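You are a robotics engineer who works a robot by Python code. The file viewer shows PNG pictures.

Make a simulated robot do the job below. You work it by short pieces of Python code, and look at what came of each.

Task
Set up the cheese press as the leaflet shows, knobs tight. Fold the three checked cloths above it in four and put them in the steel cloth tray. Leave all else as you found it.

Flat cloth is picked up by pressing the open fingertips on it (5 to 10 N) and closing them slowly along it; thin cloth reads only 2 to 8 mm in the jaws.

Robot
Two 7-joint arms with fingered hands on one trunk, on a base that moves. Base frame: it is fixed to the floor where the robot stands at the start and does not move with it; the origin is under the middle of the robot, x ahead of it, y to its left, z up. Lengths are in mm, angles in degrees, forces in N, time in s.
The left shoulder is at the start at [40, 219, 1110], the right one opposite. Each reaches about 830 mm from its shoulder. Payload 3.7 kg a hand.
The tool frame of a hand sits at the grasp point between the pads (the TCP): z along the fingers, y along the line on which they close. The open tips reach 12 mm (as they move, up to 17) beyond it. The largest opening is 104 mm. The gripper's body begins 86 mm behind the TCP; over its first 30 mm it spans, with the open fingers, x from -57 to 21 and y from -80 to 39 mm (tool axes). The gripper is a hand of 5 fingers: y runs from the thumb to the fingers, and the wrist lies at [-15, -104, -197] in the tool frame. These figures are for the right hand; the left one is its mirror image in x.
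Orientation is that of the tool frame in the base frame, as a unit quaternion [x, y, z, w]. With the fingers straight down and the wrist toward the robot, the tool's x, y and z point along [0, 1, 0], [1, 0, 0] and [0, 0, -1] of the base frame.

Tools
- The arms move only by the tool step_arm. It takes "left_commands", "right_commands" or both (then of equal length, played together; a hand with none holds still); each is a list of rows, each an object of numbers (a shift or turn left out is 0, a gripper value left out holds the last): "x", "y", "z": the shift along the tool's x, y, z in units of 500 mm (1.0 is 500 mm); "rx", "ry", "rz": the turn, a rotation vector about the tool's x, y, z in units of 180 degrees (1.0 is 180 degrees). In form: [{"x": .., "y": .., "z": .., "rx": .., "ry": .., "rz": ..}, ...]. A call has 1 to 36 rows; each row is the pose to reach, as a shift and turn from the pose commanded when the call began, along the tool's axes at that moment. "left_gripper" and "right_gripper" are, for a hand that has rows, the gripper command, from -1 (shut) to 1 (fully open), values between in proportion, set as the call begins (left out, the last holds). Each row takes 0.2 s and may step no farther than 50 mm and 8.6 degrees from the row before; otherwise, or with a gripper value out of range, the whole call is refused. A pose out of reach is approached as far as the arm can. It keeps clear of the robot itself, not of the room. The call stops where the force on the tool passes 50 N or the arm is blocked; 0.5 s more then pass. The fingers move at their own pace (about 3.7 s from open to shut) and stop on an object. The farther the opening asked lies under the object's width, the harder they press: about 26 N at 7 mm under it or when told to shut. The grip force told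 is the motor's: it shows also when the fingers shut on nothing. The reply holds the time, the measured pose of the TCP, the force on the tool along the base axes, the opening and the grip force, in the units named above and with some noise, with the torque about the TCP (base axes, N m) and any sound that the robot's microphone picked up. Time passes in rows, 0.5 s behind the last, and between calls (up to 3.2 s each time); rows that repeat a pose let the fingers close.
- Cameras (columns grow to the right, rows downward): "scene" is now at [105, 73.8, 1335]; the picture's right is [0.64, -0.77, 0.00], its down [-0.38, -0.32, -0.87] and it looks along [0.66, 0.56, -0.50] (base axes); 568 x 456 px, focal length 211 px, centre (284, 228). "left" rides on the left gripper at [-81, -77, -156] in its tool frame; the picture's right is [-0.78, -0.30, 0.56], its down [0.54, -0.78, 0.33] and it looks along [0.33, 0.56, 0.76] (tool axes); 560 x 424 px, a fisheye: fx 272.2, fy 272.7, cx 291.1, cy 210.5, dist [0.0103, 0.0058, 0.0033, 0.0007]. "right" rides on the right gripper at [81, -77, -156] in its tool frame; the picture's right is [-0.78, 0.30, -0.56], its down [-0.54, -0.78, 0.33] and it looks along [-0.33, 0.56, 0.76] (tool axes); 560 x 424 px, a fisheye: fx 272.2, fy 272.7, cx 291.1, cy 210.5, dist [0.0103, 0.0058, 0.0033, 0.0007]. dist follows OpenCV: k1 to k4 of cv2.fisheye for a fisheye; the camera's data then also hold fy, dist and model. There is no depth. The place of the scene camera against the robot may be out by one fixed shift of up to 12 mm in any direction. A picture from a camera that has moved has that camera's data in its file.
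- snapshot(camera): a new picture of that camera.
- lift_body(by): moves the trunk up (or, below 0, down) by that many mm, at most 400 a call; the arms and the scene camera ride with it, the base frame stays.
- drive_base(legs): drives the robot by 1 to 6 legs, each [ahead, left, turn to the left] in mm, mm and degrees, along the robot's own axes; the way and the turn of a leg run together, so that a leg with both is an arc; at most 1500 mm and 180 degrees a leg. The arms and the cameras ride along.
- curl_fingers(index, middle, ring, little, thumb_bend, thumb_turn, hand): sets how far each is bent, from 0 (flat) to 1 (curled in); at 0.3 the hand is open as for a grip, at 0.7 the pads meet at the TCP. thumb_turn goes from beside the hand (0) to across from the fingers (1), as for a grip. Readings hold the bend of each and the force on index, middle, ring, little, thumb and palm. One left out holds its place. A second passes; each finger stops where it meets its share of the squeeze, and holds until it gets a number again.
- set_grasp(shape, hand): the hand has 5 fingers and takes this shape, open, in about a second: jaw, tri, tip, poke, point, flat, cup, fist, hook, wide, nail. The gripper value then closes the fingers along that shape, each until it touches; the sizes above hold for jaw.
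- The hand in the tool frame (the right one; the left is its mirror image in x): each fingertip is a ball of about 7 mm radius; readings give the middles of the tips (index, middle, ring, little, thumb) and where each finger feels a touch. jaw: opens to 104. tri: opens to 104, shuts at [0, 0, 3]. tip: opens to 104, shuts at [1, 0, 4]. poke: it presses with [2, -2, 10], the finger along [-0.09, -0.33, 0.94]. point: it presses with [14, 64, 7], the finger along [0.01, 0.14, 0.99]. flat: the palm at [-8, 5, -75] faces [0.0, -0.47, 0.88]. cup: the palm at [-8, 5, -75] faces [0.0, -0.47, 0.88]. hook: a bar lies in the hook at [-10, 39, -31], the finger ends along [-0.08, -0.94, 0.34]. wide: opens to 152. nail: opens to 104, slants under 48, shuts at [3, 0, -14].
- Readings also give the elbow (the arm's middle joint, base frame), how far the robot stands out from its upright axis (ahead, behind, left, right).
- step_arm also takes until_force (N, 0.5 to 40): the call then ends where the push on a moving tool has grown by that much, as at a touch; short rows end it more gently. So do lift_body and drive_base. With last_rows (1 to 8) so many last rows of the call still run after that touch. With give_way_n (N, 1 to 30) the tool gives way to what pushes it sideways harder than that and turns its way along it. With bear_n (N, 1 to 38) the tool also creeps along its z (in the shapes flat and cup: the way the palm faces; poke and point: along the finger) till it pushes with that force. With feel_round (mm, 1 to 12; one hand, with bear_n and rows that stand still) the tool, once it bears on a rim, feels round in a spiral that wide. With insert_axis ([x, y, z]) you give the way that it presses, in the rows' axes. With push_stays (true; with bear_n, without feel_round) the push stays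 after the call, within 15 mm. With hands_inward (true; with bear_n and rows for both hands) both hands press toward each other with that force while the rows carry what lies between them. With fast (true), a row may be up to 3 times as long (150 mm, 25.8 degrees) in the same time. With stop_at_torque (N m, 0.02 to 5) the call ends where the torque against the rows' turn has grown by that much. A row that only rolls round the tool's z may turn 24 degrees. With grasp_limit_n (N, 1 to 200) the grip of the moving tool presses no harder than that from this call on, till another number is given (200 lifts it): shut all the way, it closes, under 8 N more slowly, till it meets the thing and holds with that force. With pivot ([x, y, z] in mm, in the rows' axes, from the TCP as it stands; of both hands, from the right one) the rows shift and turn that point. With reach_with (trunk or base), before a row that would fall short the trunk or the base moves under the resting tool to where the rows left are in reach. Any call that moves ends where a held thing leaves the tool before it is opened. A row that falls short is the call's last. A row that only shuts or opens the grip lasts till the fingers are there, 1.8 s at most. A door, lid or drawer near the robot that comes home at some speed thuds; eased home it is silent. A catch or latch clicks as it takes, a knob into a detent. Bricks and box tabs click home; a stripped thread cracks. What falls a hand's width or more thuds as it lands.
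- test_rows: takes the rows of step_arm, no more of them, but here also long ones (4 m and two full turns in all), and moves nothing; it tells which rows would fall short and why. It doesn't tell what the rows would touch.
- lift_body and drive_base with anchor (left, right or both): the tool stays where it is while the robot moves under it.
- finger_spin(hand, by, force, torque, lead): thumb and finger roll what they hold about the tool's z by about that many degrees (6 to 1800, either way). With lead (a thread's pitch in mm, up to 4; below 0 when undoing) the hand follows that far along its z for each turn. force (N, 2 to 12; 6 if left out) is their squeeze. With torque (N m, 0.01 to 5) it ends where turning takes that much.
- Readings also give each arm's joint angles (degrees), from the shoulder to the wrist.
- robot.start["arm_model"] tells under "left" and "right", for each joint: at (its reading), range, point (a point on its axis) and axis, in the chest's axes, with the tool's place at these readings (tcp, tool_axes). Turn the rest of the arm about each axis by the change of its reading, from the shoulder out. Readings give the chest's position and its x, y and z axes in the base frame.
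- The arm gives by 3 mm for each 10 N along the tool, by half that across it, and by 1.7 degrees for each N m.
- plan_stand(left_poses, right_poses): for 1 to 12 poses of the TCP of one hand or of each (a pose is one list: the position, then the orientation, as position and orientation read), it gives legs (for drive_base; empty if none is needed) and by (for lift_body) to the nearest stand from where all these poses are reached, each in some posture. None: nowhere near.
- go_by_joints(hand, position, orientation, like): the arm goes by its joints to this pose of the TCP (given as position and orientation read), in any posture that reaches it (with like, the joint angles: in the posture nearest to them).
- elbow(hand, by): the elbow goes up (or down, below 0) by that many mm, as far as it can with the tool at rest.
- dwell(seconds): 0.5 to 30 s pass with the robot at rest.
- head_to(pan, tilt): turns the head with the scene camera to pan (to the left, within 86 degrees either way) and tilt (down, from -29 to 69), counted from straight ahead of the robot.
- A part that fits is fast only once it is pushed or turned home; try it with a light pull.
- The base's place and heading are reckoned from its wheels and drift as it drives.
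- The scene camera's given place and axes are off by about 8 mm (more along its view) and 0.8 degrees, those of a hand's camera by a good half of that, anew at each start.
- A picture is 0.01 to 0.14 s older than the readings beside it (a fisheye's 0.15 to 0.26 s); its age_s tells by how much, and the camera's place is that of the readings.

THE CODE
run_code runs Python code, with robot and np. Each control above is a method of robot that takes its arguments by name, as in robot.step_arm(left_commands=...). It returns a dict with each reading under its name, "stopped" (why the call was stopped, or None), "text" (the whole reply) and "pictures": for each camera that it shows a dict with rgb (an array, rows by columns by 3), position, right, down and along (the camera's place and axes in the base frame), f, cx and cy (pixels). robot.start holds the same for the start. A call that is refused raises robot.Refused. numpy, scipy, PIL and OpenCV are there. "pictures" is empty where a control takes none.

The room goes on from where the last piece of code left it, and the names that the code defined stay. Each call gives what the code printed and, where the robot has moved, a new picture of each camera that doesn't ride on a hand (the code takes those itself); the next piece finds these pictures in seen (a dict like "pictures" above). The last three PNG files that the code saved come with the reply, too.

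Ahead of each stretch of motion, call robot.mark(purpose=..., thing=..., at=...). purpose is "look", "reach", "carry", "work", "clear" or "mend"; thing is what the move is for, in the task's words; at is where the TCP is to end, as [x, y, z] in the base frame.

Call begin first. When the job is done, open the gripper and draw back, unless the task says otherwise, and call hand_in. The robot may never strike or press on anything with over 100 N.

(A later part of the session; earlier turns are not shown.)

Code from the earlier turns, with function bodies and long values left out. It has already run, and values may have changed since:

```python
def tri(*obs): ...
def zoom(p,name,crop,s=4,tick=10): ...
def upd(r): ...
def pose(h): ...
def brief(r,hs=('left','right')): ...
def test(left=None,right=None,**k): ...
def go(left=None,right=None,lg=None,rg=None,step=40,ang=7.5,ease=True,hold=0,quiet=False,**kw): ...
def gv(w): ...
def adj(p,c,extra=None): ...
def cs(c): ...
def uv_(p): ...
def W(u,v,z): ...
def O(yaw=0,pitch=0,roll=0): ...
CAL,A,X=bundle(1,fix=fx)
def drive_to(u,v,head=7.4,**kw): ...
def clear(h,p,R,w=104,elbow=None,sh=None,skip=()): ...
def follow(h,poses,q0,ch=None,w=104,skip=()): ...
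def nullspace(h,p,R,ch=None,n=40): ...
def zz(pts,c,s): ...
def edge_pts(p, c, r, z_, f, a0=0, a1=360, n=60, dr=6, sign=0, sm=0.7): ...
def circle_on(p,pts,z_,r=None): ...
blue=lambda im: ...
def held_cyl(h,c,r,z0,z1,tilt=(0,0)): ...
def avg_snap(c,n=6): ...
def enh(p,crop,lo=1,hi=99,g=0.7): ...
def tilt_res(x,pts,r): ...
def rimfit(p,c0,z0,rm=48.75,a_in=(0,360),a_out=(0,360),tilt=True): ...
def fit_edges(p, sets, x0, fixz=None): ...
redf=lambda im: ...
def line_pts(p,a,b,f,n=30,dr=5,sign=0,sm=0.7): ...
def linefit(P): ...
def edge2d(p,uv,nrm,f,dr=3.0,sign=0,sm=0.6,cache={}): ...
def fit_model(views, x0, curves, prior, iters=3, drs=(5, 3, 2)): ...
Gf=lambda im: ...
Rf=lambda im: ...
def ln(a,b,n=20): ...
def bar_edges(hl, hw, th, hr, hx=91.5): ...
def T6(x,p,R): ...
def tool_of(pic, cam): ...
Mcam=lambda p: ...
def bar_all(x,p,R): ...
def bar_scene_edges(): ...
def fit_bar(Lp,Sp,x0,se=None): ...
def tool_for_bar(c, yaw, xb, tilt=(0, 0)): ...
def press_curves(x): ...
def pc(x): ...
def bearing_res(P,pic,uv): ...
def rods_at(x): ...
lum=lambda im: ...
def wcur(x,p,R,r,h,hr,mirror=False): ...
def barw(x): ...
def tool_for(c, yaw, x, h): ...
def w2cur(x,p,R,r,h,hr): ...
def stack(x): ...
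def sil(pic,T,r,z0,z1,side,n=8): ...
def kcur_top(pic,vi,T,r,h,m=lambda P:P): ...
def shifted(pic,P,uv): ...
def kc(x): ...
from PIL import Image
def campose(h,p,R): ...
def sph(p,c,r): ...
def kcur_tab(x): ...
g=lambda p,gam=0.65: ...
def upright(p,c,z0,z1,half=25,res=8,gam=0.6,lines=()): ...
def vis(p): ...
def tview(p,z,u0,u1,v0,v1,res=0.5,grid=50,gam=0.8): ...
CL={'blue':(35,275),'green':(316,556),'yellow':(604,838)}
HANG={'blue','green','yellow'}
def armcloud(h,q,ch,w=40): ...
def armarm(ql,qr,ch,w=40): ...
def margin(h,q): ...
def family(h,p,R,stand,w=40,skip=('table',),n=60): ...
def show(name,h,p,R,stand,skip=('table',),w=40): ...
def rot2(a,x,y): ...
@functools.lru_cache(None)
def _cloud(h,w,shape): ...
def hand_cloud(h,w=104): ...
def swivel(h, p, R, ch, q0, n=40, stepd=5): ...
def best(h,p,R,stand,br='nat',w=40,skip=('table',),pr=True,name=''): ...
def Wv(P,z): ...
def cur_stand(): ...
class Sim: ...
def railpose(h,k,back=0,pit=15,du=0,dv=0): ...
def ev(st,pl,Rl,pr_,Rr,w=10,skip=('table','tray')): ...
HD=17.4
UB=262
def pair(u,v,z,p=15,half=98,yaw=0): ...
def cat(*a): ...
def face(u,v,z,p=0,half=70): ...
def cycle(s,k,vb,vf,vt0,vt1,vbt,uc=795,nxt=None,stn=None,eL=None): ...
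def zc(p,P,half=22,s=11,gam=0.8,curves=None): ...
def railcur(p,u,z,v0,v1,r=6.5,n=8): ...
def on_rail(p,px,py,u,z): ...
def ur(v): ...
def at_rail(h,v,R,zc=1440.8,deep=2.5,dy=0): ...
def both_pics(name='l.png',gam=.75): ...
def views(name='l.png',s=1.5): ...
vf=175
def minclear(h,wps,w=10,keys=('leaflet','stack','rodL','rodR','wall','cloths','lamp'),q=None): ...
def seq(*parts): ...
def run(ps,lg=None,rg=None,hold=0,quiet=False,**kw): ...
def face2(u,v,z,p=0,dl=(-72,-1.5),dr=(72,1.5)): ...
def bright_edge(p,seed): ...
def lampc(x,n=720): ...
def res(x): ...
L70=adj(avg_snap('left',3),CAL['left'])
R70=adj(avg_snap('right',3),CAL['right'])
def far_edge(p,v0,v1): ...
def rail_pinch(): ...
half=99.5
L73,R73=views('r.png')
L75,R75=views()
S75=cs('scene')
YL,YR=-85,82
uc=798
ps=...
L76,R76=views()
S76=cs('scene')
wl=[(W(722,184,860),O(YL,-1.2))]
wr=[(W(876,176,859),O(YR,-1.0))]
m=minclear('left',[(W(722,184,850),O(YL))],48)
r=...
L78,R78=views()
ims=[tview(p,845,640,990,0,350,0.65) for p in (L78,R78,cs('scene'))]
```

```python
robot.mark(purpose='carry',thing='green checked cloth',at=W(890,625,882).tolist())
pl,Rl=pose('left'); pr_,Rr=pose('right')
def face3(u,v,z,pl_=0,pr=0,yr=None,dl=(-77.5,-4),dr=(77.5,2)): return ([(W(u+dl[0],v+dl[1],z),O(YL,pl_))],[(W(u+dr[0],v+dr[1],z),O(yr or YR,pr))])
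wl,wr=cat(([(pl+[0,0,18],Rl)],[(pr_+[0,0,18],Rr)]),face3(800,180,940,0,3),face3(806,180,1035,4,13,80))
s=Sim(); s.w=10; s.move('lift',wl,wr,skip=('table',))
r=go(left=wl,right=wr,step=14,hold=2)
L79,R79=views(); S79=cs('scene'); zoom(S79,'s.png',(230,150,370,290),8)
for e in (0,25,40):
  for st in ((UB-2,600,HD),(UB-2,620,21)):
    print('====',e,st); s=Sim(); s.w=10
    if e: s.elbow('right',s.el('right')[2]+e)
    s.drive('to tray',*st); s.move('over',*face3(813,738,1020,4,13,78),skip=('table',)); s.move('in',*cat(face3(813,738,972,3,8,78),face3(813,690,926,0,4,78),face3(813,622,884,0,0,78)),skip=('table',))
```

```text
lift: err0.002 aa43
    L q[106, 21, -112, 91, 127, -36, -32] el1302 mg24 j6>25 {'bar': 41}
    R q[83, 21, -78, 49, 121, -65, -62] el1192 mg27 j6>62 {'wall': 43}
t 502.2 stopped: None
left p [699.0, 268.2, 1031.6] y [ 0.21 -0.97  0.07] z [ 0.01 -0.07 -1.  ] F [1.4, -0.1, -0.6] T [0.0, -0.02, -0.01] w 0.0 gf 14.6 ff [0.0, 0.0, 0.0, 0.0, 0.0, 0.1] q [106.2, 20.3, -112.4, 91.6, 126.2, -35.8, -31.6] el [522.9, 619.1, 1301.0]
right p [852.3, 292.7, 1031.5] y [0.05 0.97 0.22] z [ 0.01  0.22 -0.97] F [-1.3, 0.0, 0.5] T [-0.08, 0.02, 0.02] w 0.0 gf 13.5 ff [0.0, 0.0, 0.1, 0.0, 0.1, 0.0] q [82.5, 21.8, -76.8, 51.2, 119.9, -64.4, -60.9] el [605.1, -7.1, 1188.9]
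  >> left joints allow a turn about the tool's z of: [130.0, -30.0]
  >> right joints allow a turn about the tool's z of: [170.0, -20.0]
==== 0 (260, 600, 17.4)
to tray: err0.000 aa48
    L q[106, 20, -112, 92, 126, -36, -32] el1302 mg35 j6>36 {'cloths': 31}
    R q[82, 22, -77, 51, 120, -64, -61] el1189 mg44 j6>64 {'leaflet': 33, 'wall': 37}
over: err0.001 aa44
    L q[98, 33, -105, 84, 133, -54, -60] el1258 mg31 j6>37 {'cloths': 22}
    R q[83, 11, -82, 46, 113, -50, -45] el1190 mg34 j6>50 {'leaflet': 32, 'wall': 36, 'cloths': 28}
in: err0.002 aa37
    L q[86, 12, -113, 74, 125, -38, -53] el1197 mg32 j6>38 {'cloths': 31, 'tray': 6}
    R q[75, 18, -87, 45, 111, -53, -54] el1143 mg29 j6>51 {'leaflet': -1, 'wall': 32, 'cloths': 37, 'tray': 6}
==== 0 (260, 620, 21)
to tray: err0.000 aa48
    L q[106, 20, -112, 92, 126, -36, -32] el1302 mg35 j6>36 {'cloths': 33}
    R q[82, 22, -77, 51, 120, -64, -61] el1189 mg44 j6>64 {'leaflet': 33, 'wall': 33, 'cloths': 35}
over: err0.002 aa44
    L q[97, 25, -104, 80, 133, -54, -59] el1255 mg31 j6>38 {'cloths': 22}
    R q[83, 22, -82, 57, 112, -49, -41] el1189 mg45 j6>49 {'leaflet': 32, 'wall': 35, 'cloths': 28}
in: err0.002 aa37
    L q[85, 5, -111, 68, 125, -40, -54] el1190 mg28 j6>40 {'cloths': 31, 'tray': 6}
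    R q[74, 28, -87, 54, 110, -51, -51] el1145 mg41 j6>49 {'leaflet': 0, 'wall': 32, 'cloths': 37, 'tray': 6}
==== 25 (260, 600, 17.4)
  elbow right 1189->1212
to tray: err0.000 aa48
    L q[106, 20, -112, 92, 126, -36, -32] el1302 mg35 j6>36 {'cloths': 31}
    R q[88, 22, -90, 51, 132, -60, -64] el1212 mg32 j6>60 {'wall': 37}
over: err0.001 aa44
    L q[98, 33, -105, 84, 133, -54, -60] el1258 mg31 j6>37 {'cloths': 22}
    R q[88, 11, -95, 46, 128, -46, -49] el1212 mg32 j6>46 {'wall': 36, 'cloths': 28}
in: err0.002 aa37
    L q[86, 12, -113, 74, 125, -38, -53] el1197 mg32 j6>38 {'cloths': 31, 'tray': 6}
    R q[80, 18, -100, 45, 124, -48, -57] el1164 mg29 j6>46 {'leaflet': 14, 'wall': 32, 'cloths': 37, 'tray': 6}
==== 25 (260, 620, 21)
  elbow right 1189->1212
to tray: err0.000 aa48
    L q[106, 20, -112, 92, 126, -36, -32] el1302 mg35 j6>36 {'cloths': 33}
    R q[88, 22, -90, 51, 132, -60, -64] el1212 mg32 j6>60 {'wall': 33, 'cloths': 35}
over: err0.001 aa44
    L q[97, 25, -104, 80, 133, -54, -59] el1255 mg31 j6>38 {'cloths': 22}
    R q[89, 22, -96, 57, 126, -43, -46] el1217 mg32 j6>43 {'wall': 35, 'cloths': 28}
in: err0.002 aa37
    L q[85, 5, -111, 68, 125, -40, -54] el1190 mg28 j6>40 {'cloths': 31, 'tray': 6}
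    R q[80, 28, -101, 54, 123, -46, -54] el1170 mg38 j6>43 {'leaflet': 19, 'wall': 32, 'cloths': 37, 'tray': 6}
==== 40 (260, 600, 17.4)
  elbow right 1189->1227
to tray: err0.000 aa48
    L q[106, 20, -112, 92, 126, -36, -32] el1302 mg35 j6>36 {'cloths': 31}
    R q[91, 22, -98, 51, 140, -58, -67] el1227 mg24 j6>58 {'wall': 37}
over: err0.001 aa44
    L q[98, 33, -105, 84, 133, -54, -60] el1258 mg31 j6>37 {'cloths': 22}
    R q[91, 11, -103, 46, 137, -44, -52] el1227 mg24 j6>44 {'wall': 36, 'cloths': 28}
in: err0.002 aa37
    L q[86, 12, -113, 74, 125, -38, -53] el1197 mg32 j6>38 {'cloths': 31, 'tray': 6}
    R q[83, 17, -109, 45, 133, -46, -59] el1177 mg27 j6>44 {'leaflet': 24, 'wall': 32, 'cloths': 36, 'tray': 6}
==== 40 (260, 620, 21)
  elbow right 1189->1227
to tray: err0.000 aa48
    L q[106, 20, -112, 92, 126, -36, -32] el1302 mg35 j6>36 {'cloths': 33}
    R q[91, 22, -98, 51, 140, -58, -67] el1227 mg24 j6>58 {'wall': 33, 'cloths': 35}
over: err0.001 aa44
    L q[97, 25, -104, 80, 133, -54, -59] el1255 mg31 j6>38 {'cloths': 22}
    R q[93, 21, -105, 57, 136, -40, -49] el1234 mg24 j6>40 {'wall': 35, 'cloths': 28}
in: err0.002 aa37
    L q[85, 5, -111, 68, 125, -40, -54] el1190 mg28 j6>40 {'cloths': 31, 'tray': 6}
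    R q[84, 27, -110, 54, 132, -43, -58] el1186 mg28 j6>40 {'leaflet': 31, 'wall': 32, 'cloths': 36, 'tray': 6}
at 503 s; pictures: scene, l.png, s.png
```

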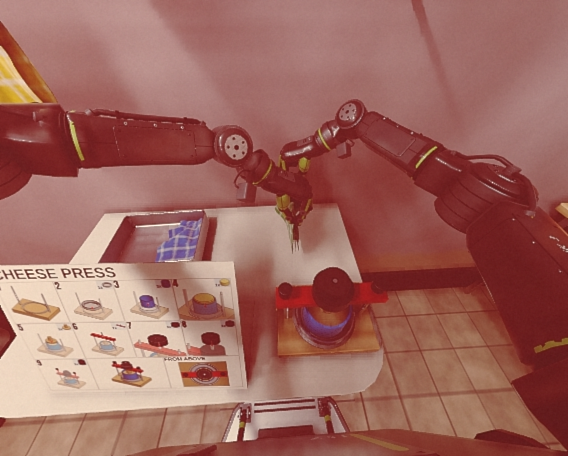

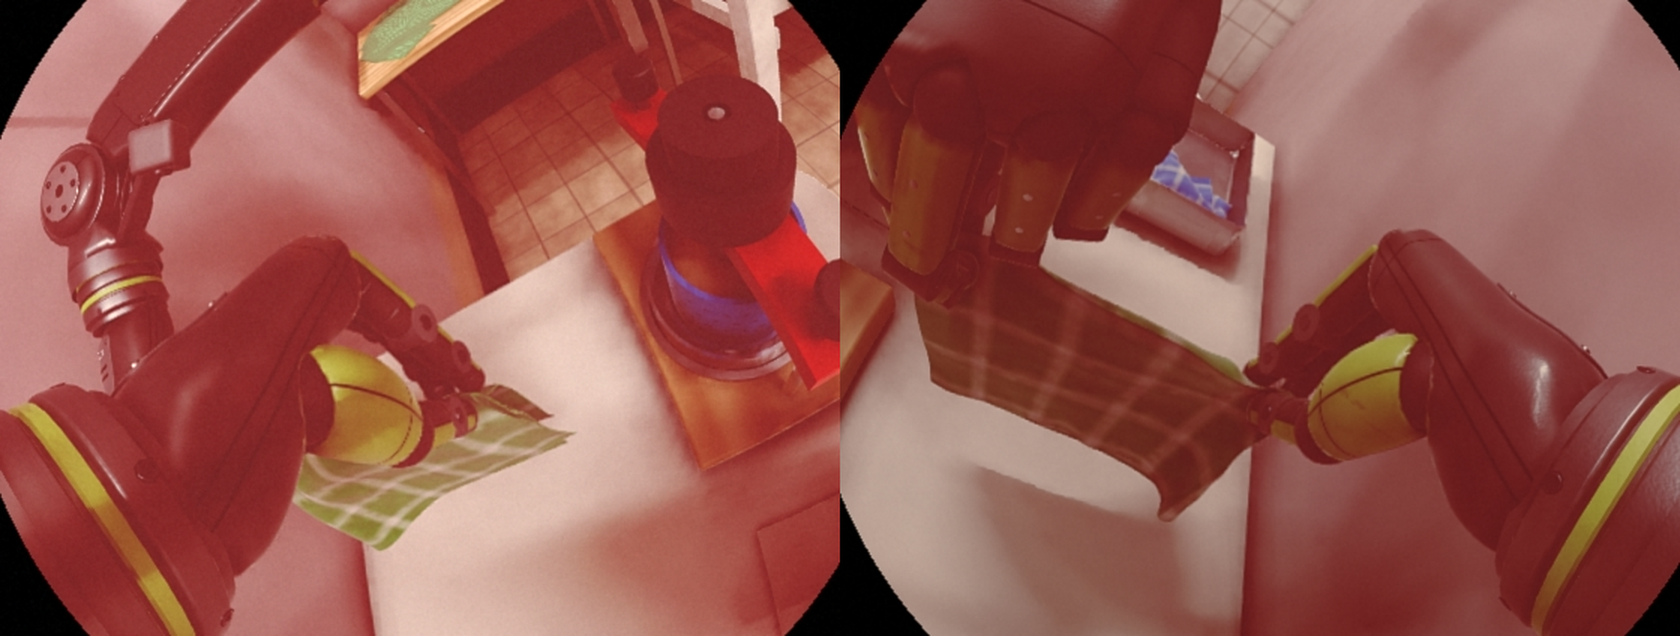

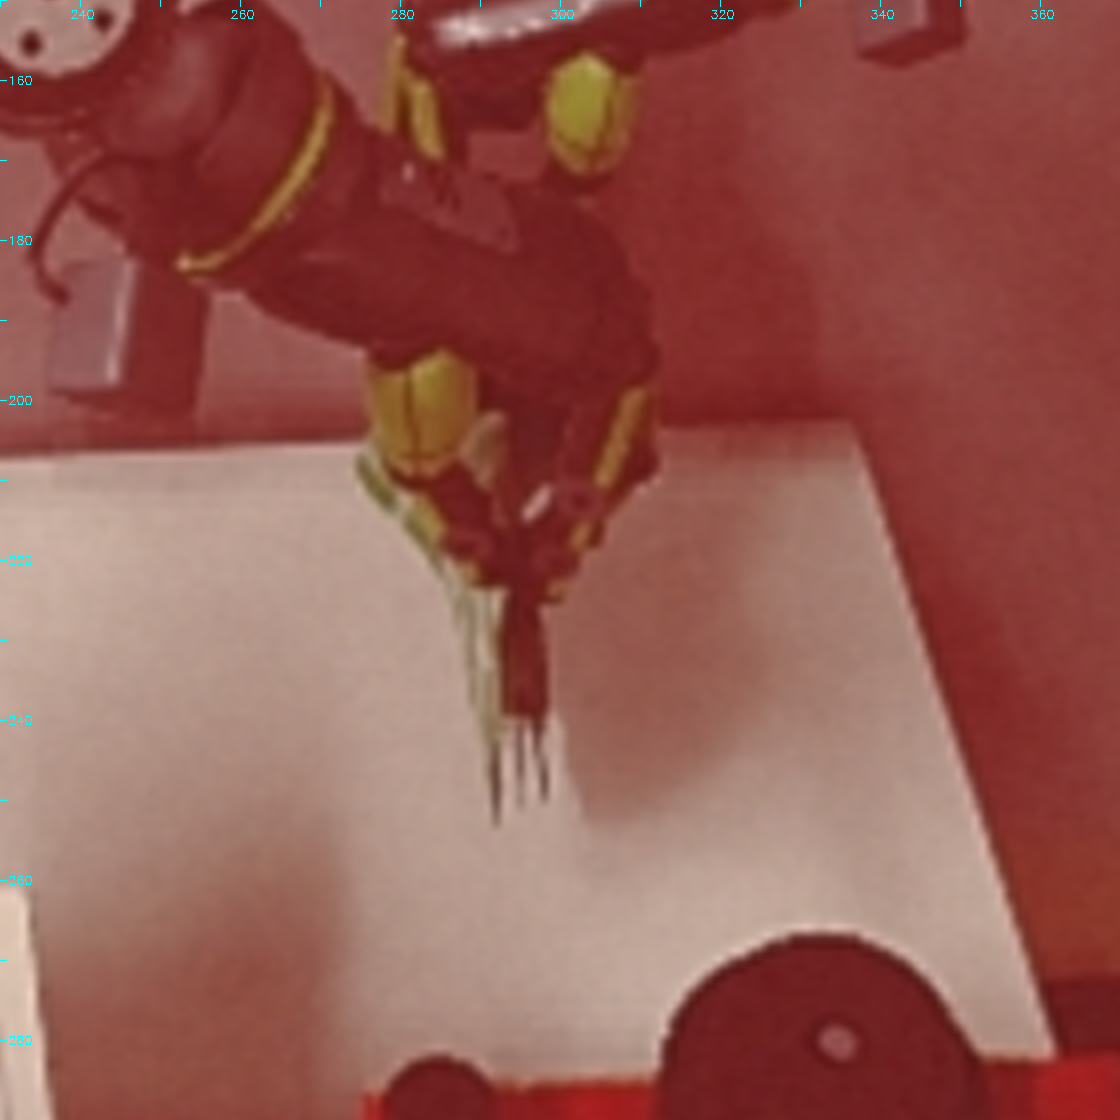

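```python
r=upd(robot.elbow(hand='right',by=45)); print(r['right_elbow'],r['right_joint angles'])
r=drive_to(UB-3,622,20.5); brief(r,('left','right')); print(cur_stand(),uv_(pose('left')[0]),uv_(pose('right')[0]))
L80,R80=views(); S80=cs('scene')
ims=[tview(p,897,660,1000,440,820,0.7) for p in (L80,R80,S80)]
Image.fromarray(np.hstack(ims)).save('s.png')
```

```text
[606.9, -7.0, 1234.1] [92.6, 21.9, -101.5, 51.1, 144.5, -56.9, -69.0]
drive [ 40.7 384.   13.6] None (array([259.1, 616.1]), 20.5)
t 507.0 stopped: None
left p [636.1, 757.1, 1031.5] y [ 0.43 -0.9   0.07] z [ 0.03 -0.06 -1.  ] F [1.4, 0.1, -0.2] T [0.05, -0.01, -0.01] w 0.0 gf 14.2 ff [0.1, 0.1, 0.0, 0.0, 0.0, 0.1] q [106.2, 20.2, -112.6, 91.5, 126.4, -35.9, -31.8] el [383.1, 1055.0, 1302.1]
right p [778.8, 816.6, 1031.6] y [-0.19  0.96  0.23] z [-0.04  0.22 -0.97] F [-1.8, -0.4, 0.3] T [-0.04, -0.05, -0.04] w 0.0 gf 13.6 ff [0.1, 0.0, 0.0, 0.0, 0.1, 0.0] q [92.5, 21.9, -101.4, 51.0, 144.3, -57.0, -68.9] el [610.9, 467.0, 1234.0]
(np.float64(265.6), np.float64(619.2), np.float64(20.555374599366104), np.float64(1223.9)) [ 728.3  668.9 1031.5] [ 877.5  709.5 1031.6]
at 508 s; pictures: scene, l.png, s.png
```

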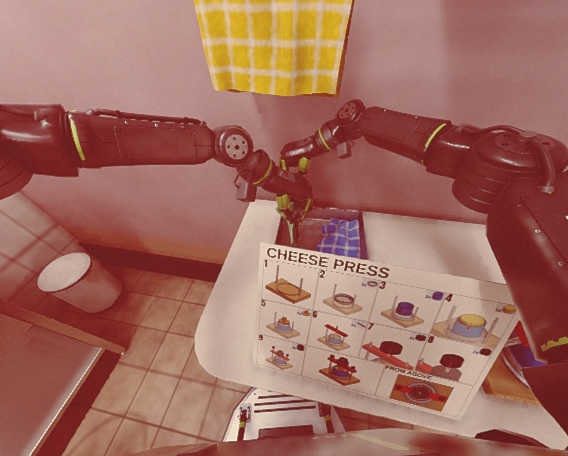

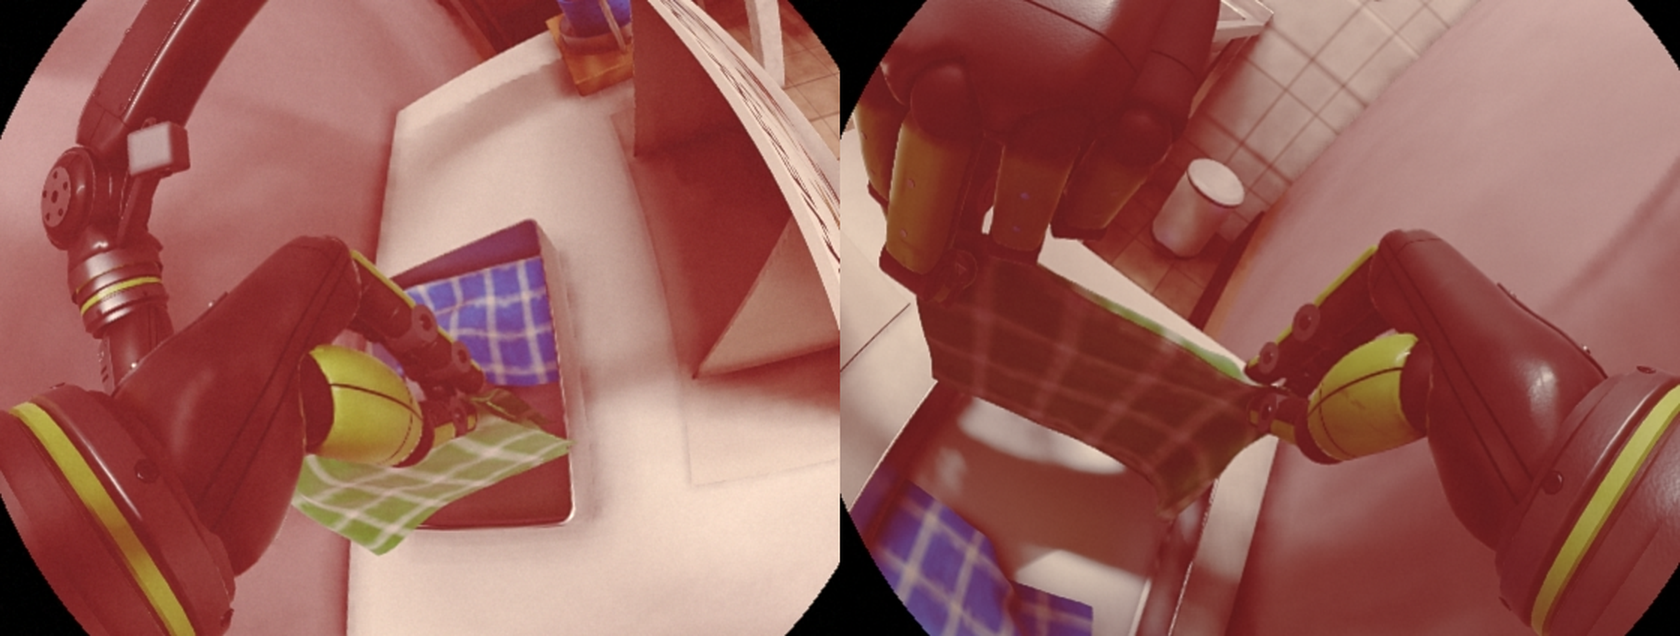

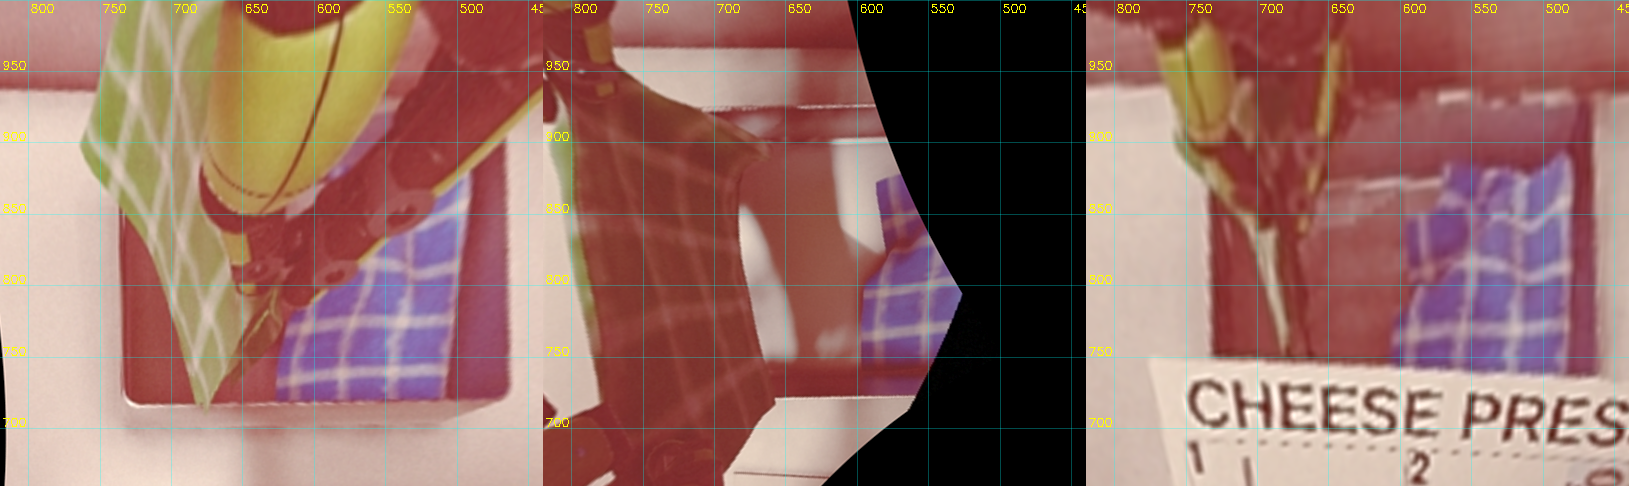

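```python
dl,dr=(-76.5,-4),(76.5,2)
f=lambda v,z,pl_,pr: face3(816,v,z,pl_,pr,79,dl,dr)
ps=seq((*cat(f(750,1030,4,13),f(768,1010,3,11),f(768,978,2,7)),dict(step=16)),(*cat(f(735,968,1,5),f(690,935,0,2),f(660,908,0,0)),dict(step=12)))
s=Sim(); s.w=10; s.move('in',ps['left'][::2]+ps['left'][-1:],ps['right'][::2]+ps['right'][-1:],skip=('table',)); s.move('end',*f(618,884,0,0),skip=('table',))
r=run(ps,hold=1)
L81,R81=views(); S81=cs('scene')
a=zoom(g(L81,.55),None,(180,270,350,420),5); b=zoom(g(R81,.55),None,(150,145,320,295),5); Image.fromarray(np.hstack([a,b])).save('r.png')
```

```text
in: err0.002 aa37
    L q[88, 12, -111, 74, 126, -42, -55] el1208 mg31 j6>38 {'cloths': 19, 'tray': 12}
    R q[88, 21, -115, 53, 137, -43, -56] el1205 mg20 j6>41 {'wall': 30, 'cloths': 14, 'tray': 6}
end: err0.002 aa38
    L q[85, 5, -112, 69, 125, -40, -53] el1192 mg28 j6>40 {'tray': 10}
    R q[86, 26, -114, 55, 137, -42, -60] el1193 mg27 j6>42 {'leaflet': 36, 'wall': 31, 'tray': 5}
t 513.5 stopped: None
left p [648.8, 744.2, 907.4] y [ 0.21 -0.98 -0.  ] z [-0.  0. -1.] F [0.9, -0.2, -0.2] T [0.03, 0.02, -0.03] w 0.0 gf 14.0 ff [0.0, 0.1, 0.1, 0.1, 0.0, 0.1] q [88.5, 11.2, -110.7, 74.0, 125.8, -42.6, -54.4] el [418.9, 1016.1, 1209.0]
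right p [800.1, 770.4, 908.3] y [0.06 1.   0.  ] z [ 0.  0. -1.] F [-0.9, 0.2, 0.5] T [-0.06, -0.02, 0.01] w 0.0 gf 14.2 ff [0.0, 0.0, 0.0, 0.0, 0.1, 0.1] q [86.4, 22.5, -109.7, 53.2, 131.0, -43.8, -53.6] el [609.9, 462.9, 1199.0]
  >> left joints allow a turn about the tool's z of: [60.0, -30.0]
  >> right joints allow a turn about the tool's z of: [30.0, -20.0]
at 514 s; pictures: scene, l.png, r.png
```

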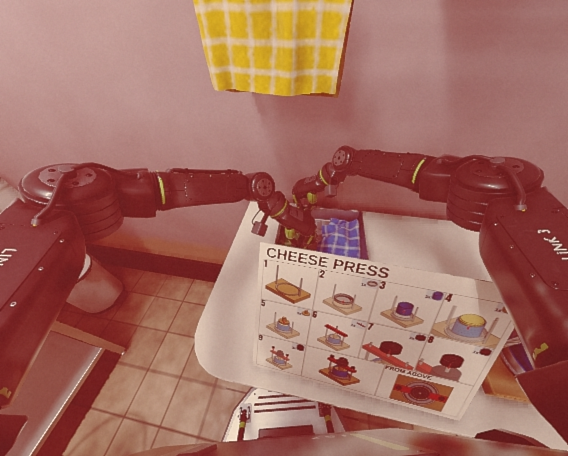

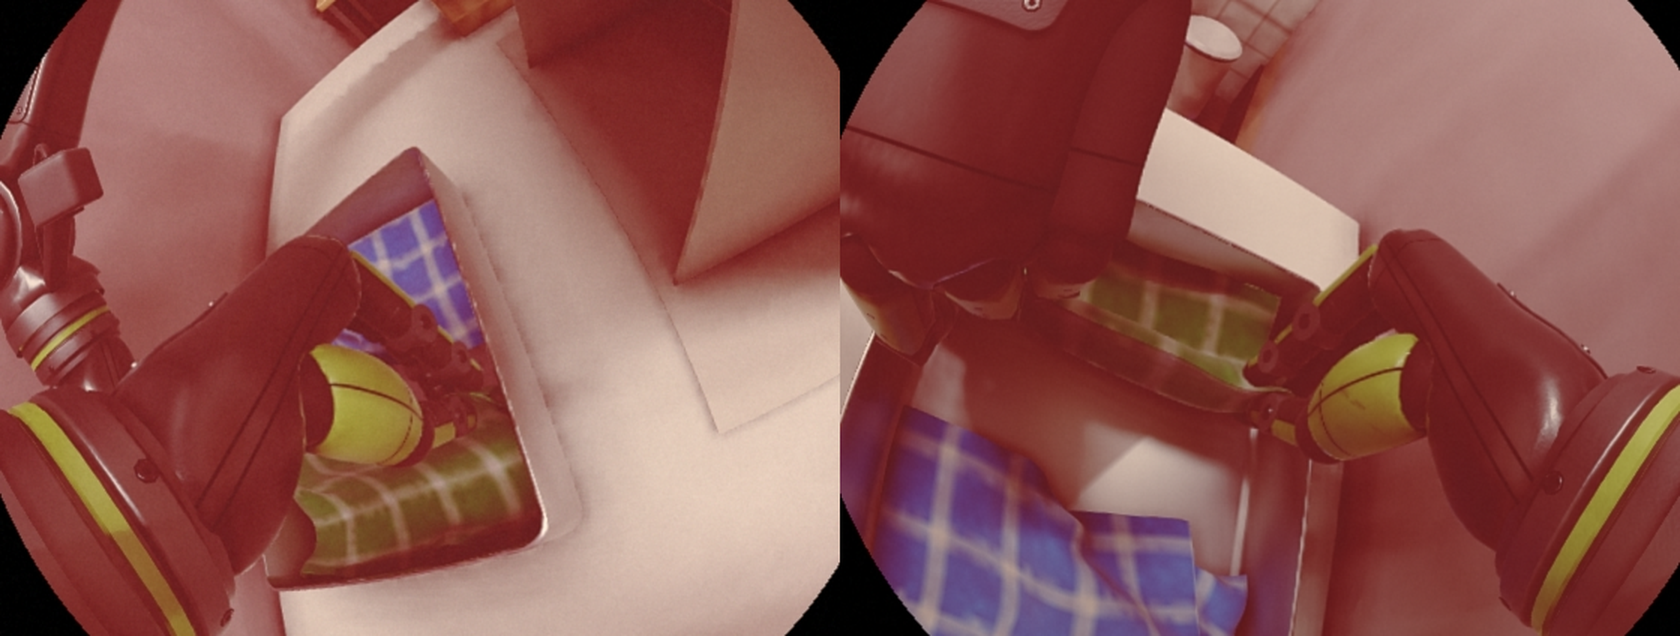

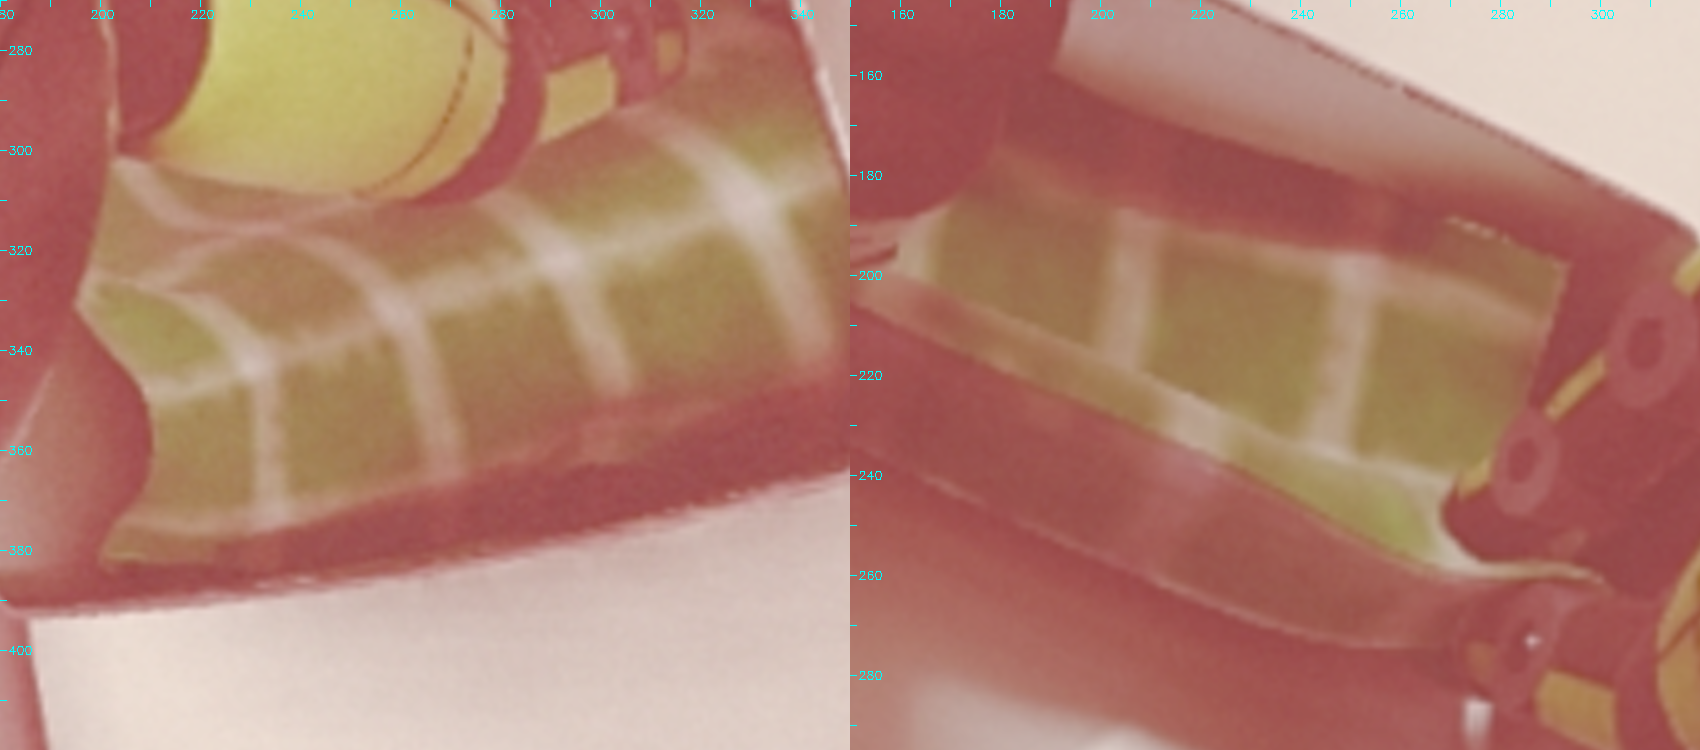

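```python
r=go(*f(620,885,0,0),step=10,hold=1)
L82,R82=views()
a=zoom(g(L82,.55),None,(180,270,350,420),5); b=zoom(g(R82,.55),None,(150,145,320,295),5); Image.fromarray(np.hstack([a,b])).save('r.png')
ims=[tview(p,852,680,960,440,780,0.5,gam=.6) for p in (L82,R82)]
Image.fromarray(np.hstack(ims)).save('s.png')
```

```text
t 515.7 stopped: None
left p [654.1, 706.8, 885.7] y [ 0.22 -0.98  0.01] z [-0.   -0.01 -1.  ] F [0.8, -0.2, -0.3] T [0.02, 0.05, -0.03] w 0.0 gf 14.2 ff [0.0, 0.1, 0.1, 0.0, 0.0, 0.1] q [85.4, 5.6, -110.8, 69.8, 124.0, -40.3, -52.3] el [431.1, 987.1, 1191.0]
right p [804.8, 732.5, 884.7] y [ 0.06  1.   -0.01] z [-0.   -0.01 -1.  ] F [-0.8, 0.1, 0.5] T [-0.04, -0.05, -0.01] w 0.0 gf 14.1 ff [0.0, 0.1, 0.1, 0.0, 0.0, 0.0] q [84.5, 26.5, -110.3, 54.1, 132.7, -43.7, -58.3] el [609.0, 440.0, 1189.0]
  >> left joints allow a turn about the tool's z of: [50.0, -30.0]
  >> right joints allow a turn about the tool's z of: [30.0, -20.0]
at 516 s; pictures: scene, l.png, r.png, s.png
```

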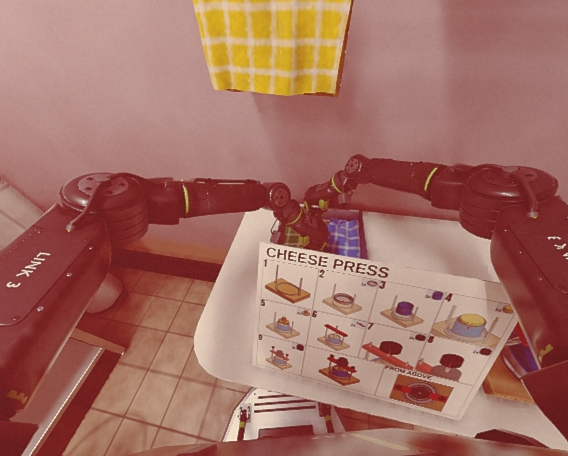

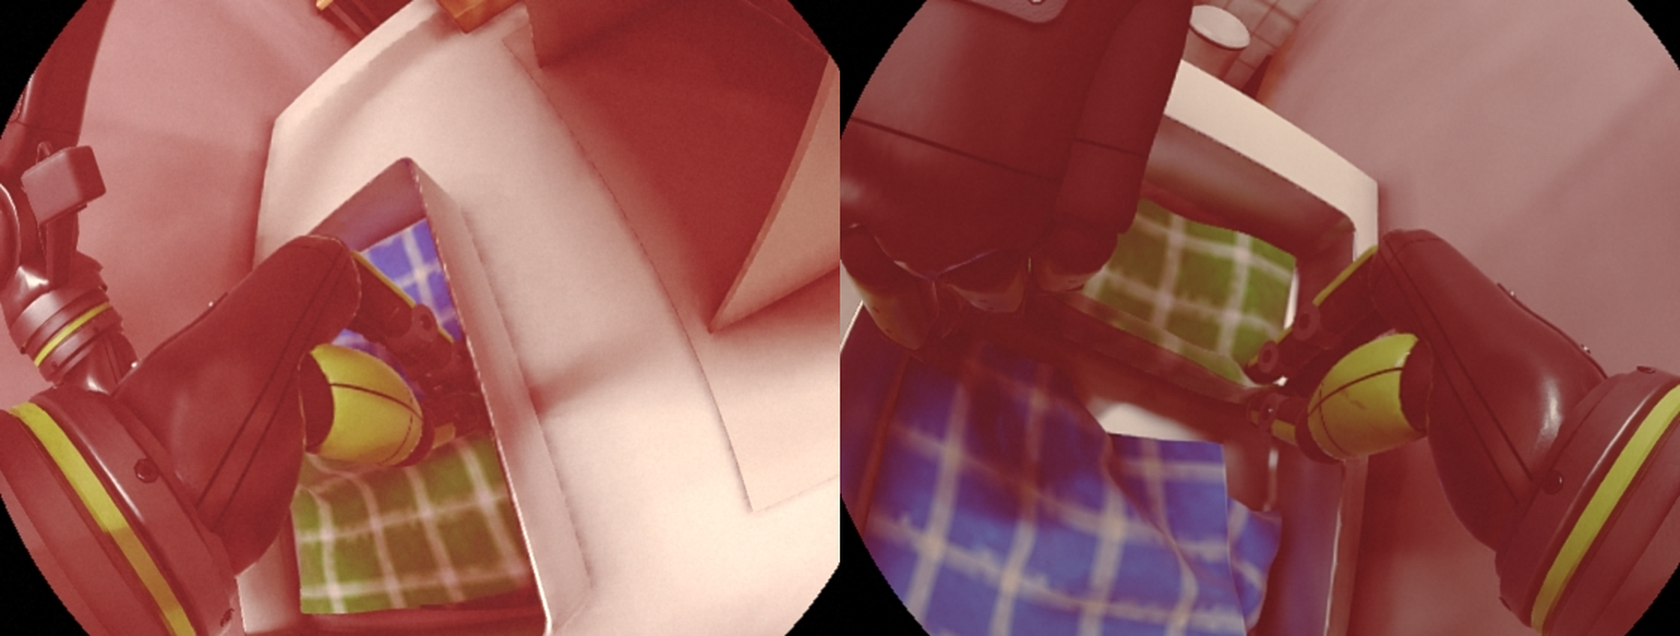

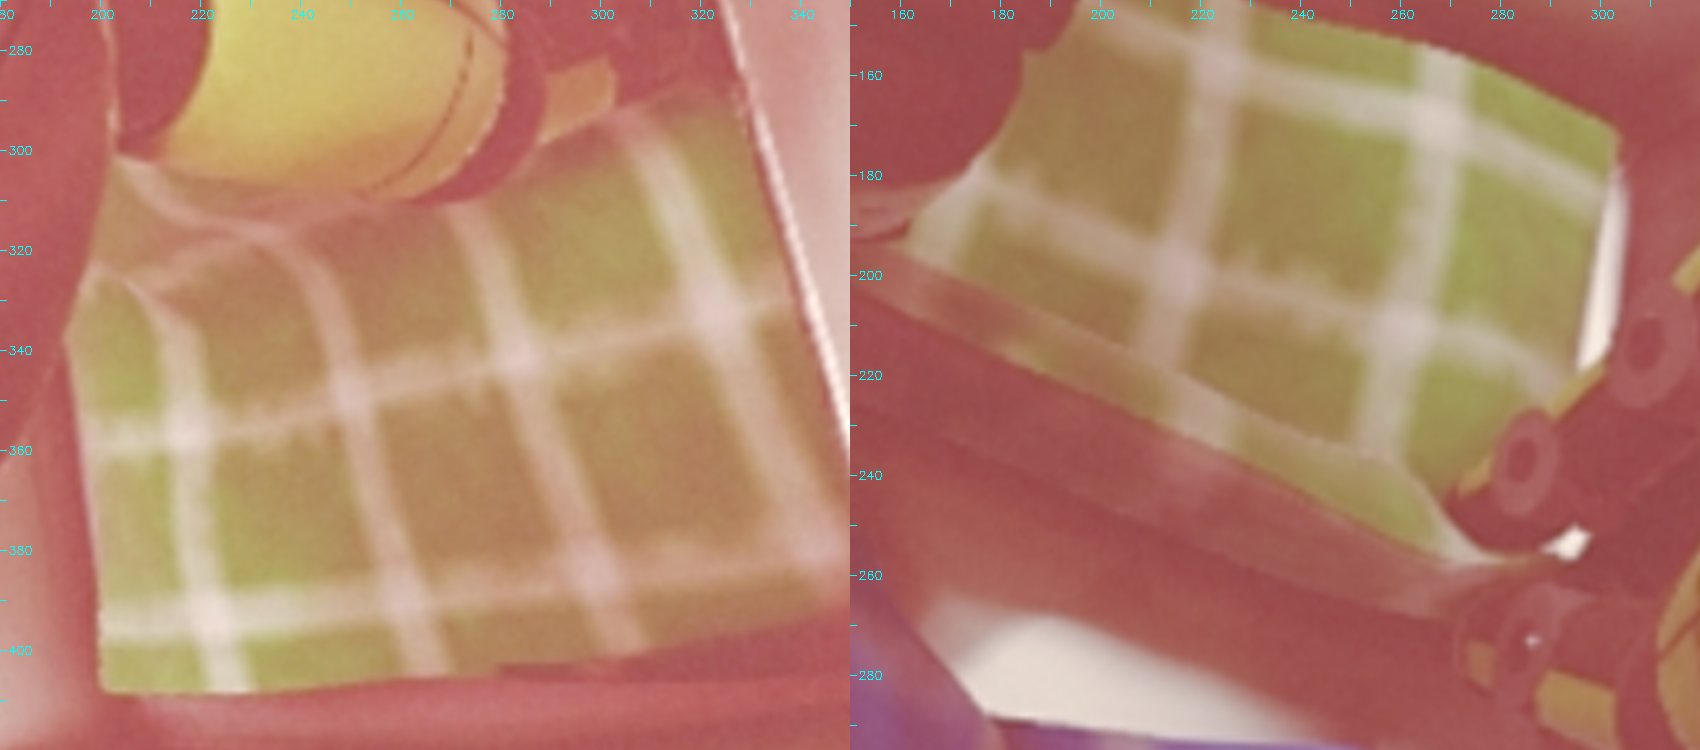

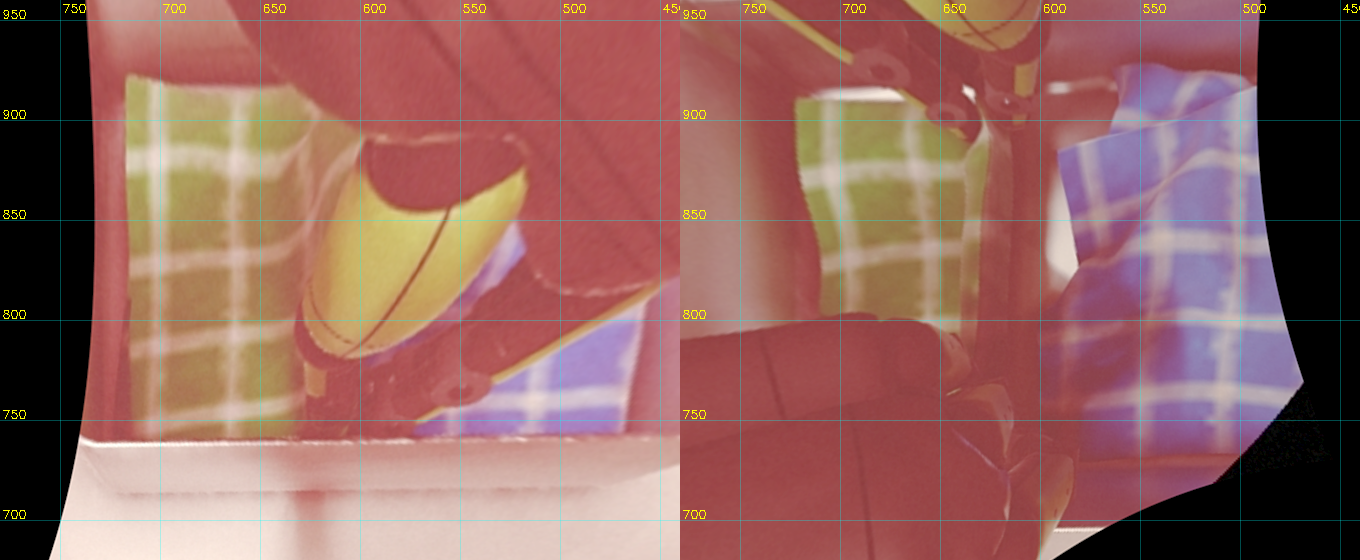

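```python
print('front',[ (uv_(x[0]),x[1]) for x in [tri((L73,277,145),(R73,167.5,60),(L70,314,385),(R70,21,237))]])
print('back',[ (uv_(x[0]),x[1]) for x in [tri((L73,287,138),(R73,182.5,67.5),(L70,322.5,377),(R70,35,241))]])
zoom(adj(avg_snap('scene',4),CAL['scene']),'s.png',(180,40,370,110),7)
for pit in (10,15,20,25,30,35):
  for rol in (10,0):
    R=O(0,pit,rol); p=W(824,622,1442); 
    print(pit,rol,[round(clear('right',p-O(0,pit,0).apply([0,0,b])+W(-bb,0,0),R,48)['lamp']) for b,bb in((0,0),(22,0),(24,30),(30,60))])
```

```text
front [(array([ 808.3,  616.8, 1281. ]), [0.8, 2.5, 2.6, 1.9])]
back [(array([ 829.2,  611.3, 1266.8]), [0.2, 1.8, 3.5, 2.2])]
10 10 [3, -5, 12, 22]
10 0 [11, 2, 13, 21]
15 10 [15, 8, 18, 25]
15 0 [22, 10, 17, 25]
20 10 [28, 14, 21, 30]
20 0 [31, 15, 21, 31]
25 10 [36, 19, 27, 37]
25 0 [36, 20, 26, 38]
30 10 [40, 23, 32, 44]
30 0 [40, 23, 33, 45]
35 10 [43, 27, 37, 52]
35 0 [42, 28, 38, 54]
at 516 s; pictures: s.png
```

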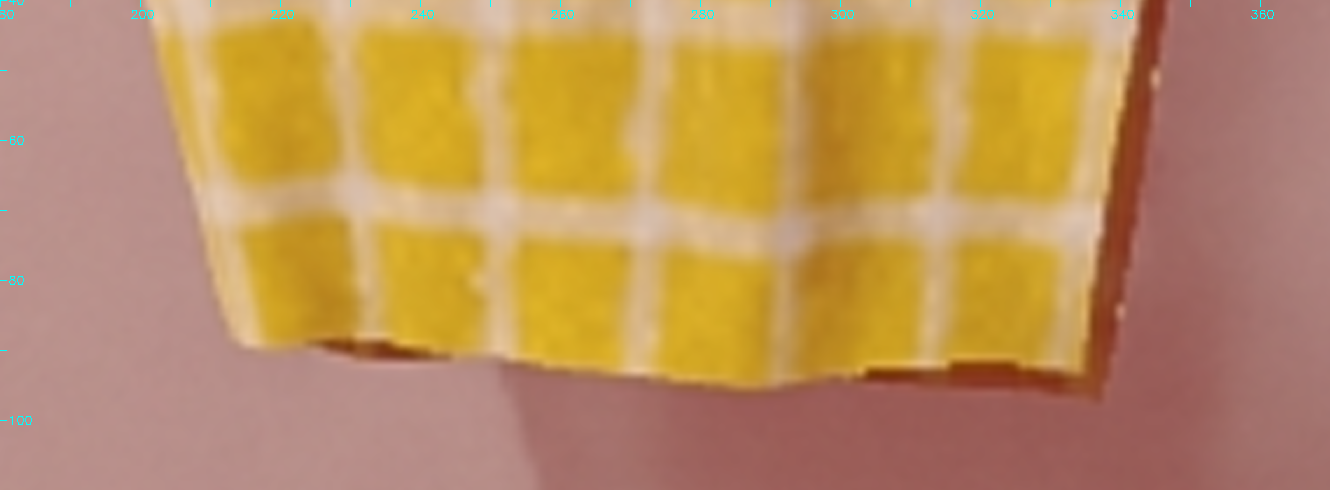

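```python
CL['yellow']=(600,842); vc=721; half=100
def pair2(u,v,z,pl_,pr,half=100,yaw=0):
    d=rot2(yaw,0,half); return ([(W(u+d[0],v+d[1],z),O(yaw,pl_,-10))],[(W(u-d[0],v-d[1],z),O(yaw,pr,10))])
pl,Rl=pose('left'); pr_,Rr=pose('right')
rel=([(pl+W(0,-12,0),Rl)],[(pr_+W(0,-12,0),Rr)])
up1=([(pl+W(0,-12,40),Rl),(W(730,650,990),O(-68,3))],[(pr_+W(0,-12,40),Rr),(W(868,600,975),O(60,10))])
up2=cat(([(W(712,720,1080),O(-38,8,-4))],[(W(780,570,1030),O(35,12,4))]),pair2(700,700,1180,15,18),pair2(705,vc,1370,18,24),pair2(735,vc,1455,17,25),pair2(772,vc,1464,15,24))
s=Sim(); s.w=28; s.move('rel',*cat(rel,up1),skip=('table',)); s.w=48; s.move('up',*up2)
s.move('grasp',*cat(pair2(815,vc,1461,15,24),pair2(826,vc,1442,15,24)),skip=('cloths','rail')); s.w=10; HANG.discard('yellow')
s.move('lift',*cat(pair2(817,vc,1462,15,24),pair2(770,vc,1474,17,27),pair2(700,vc,1500,17,22),pair2(650,vc,1490,15,16,yaw=5),pair2(680,vc-20,1330,8,8,yaw=10),pair2(690,vc-40,1270,5,5,yaw=13)),skip=('rail',))
s.drive('to fold',UB,240,7.4); print(uv_(s.pose('left')[0]),uv_(s.pose('right')[0])); HANG.add('yellow')
```

```text
rel: err0.002 aa38
    L q[104, 16, -118, 92, 121, -28, -24] el1292 mg27 j6>28 {'leaflet': 21, 'tray': 11}
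    R q[105, 41, -127, 88, 121, -18, -22] el1276 mg20 j6>18 {'leaflet': 31, 'wall': 30, 'tray': 3}
up: err0.002 aa40
    L q[151, 22, -117, 63, 126, -64, 28] el1482 mg2 j6>4 {'leaflet': 25, 'cloths': 6, 'rail': 12}
    R q[146, 28, -93, 86, 83, -87, 70] el1461 mg2 j6>6 {'cloths': 11, 'lamp': 30, 'rail': 17}
grasp: err0.002 aa45
    L q[143, 16, -117, 52, 126, -62, 23] el1466 mg21 j6>62 {}
    R q[141, 28, -96, 81, 80, -81, 67] el1445 mg25 j6>81 {'lamp': 20}
lift: err0.002 aa41
    L q[162, 28, -129, 114, 110, -52, 76] el1494 mg2 j6>52 {}
    R q[133, 49, -93, 117, 92, -81, 74] el1374 mg16 j6>81 {'lamp': 17}
to fold: err0.000 aa41
    L q[162, 28, -129, 114, 110, -52, 76] el1494 mg8 j6>52 {}
    R q[133, 49, -93, 117, 92, -81, 74] el1374 mg27 j6>81 {}
[ 689.9  305.9 1270. ] [ 689.3  105.8 1270. ]
at 516 s; pictures: none, as the robot has not moved
```

```python
robot.mark(purpose='clear',thing='green checked cloth',at=W(868,600,975).tolist())
ps=seq((*rel,dict(n=5,ease=False)),(*up1,dict(step=18)))
r=run(ps,lg=gv(28),rg=gv(28),hold=0)
L83,R83=views('r.png')
up2=cat(([(W(712,720,1080),O(-38,8,-4))],[(W(780,570,1030),O(35,12,4))]),pair2(700,700,1180,12,15),pair2(705,vc,1370,18,24),([(W(735,vc+100,1460),O(0,17,-10)),(W(772,vc+100,1472),O(0,15,-10))],[(W(735,vc-100,1455),O(0,25,10)),(W(770,vc-100,1465),O(0,24,10))]))
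t=test(*up2,step=35)
if 'every row' in t['text']:
    robot.mark(purpose='reach',thing='yellow checked cloth',at=W(826,621,1442).tolist())
    r=go(*up2,lg=gv(48),rg=gv(48),step=35,hold=2)
    S84=adj(avg_snap('scene',4),CAL['scene']); L84=adj(avg_snap('left',3),CAL['left']); R84=adj(avg_snap('right',3),CAL['right'])
    Image.fromarray(np.hstack([L84['rgb'],R84['rgb']]).astype(np.uint8)).resize((1680,636),Image.LANCZOS).save('l.png')
    A=[zc(L84,W(826,865,1440),curves=railcur(L84,826,1440.8,845,880,8)),zc(R84,W(826,860,1440),curves=railcur(R84,826,1440.8,845,880,8))]
    B=[zc(L84,W(824,585,1440),curves=railcur(L84,824,1440.8,560,598,8)),zc(R84,W(824,590,1440),curves=railcur(R84,824,1440.8,560,598,8))]
    Image.fromarray(np.vstack([np.hstack(A),np.hstack(B)])).save('s.png')
```

```text
t 518.8 stopped: None
left p [639.9, 738.1, 990.3] y [ 0.49 -0.87  0.05] z [ 0.03 -0.04 -1.  ] F [-0.2, -0.6, -0.1] T [0.09, -0.02, 0.02] w 29.1 gf 0.1 ff [0.0, 0.0, 0.1, 0.0, 0.1, 0.0] q [105.6, 15.2, -119.0, 91.4, 122.7, -27.3, -24.8] el [399.1, 1033.0, 1299.0]
right p [783.7, 706.0, 975.3] y [0.38 0.91 0.18] z [ 0.07  0.16 -0.98] F [0.0, 0.2, 0.6] T [-0.07, 0.01, 0.01] w 27.1 gf 0.1 ff [0.0, 0.0, 0.0, 0.0, 0.0, 0.0] q [104.8, 41.8, -126.8, 87.8, 121.0, -17.9, -22.2] el [590.0, 352.9, 1277.2]
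  >> left joints allow a turn about the tool's z of: [110.0, -20.0]
  >> right joints allow a turn about the tool's z of: [0.0, -90.0]
20 rows: every row is in reach
left fingertips at the last pose, as now bent (base frame): [[682.0, 906.0, 1475.0], [681.0, 923.0, 1472.0], [637.0, 944.0, 1519.0], [633.0, 955.0, 1523.0], [640.0, 909.0, 1464.0]]
right fingertips at the last pose, as now bent (base frame): [[702.0, 727.0, 1471.0], [706.0, 711.0, 1468.0], [661.0, 678.0, 1508.0], [660.0, 666.0, 1512.0], [665.0, 713.0, 1453.0]]
t 524.9 stopped: None
left p [659.2, 912.6, 1473.1] y [0.96 0.12 0.26] z [ 0.27 -0.14 -0.95] F [0.0, -0.3, -0.2] T [0.03, -0.01, 0.04] w 46.6 gf 0.1 ff [0.1, 0.0, 0.0, 0.1, 0.0, 0.0] q [145.5, 21.7, -105.2, 59.3, 116.5, -70.5, 29.6] el [269.1, 1020.0, 1471.1]
right p [682.5, 716.0, 1465.4] y [0.9  0.12 0.41] z [ 0.38  0.22 -0.9 ] F [-0.2, 0.3, 0.0] T [-0.02, -0.01, -0.02] w 46.0 gf 0.0 ff [0.0, 0.1, 0.0, 0.0, 0.0, 0.0] q [144.2, 28.8, -90.4, 86.2, 81.4, -88.6, 70.0] el [499.0, 387.1, 1458.0]
  >> left joints allow a turn about the tool's z of: [60.0, -70.0]
  >> right joints allow a turn about the tool's z of: [80.0, -120.0]
at 525 s; pictures: scene, r.png, l.png, s.png
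```

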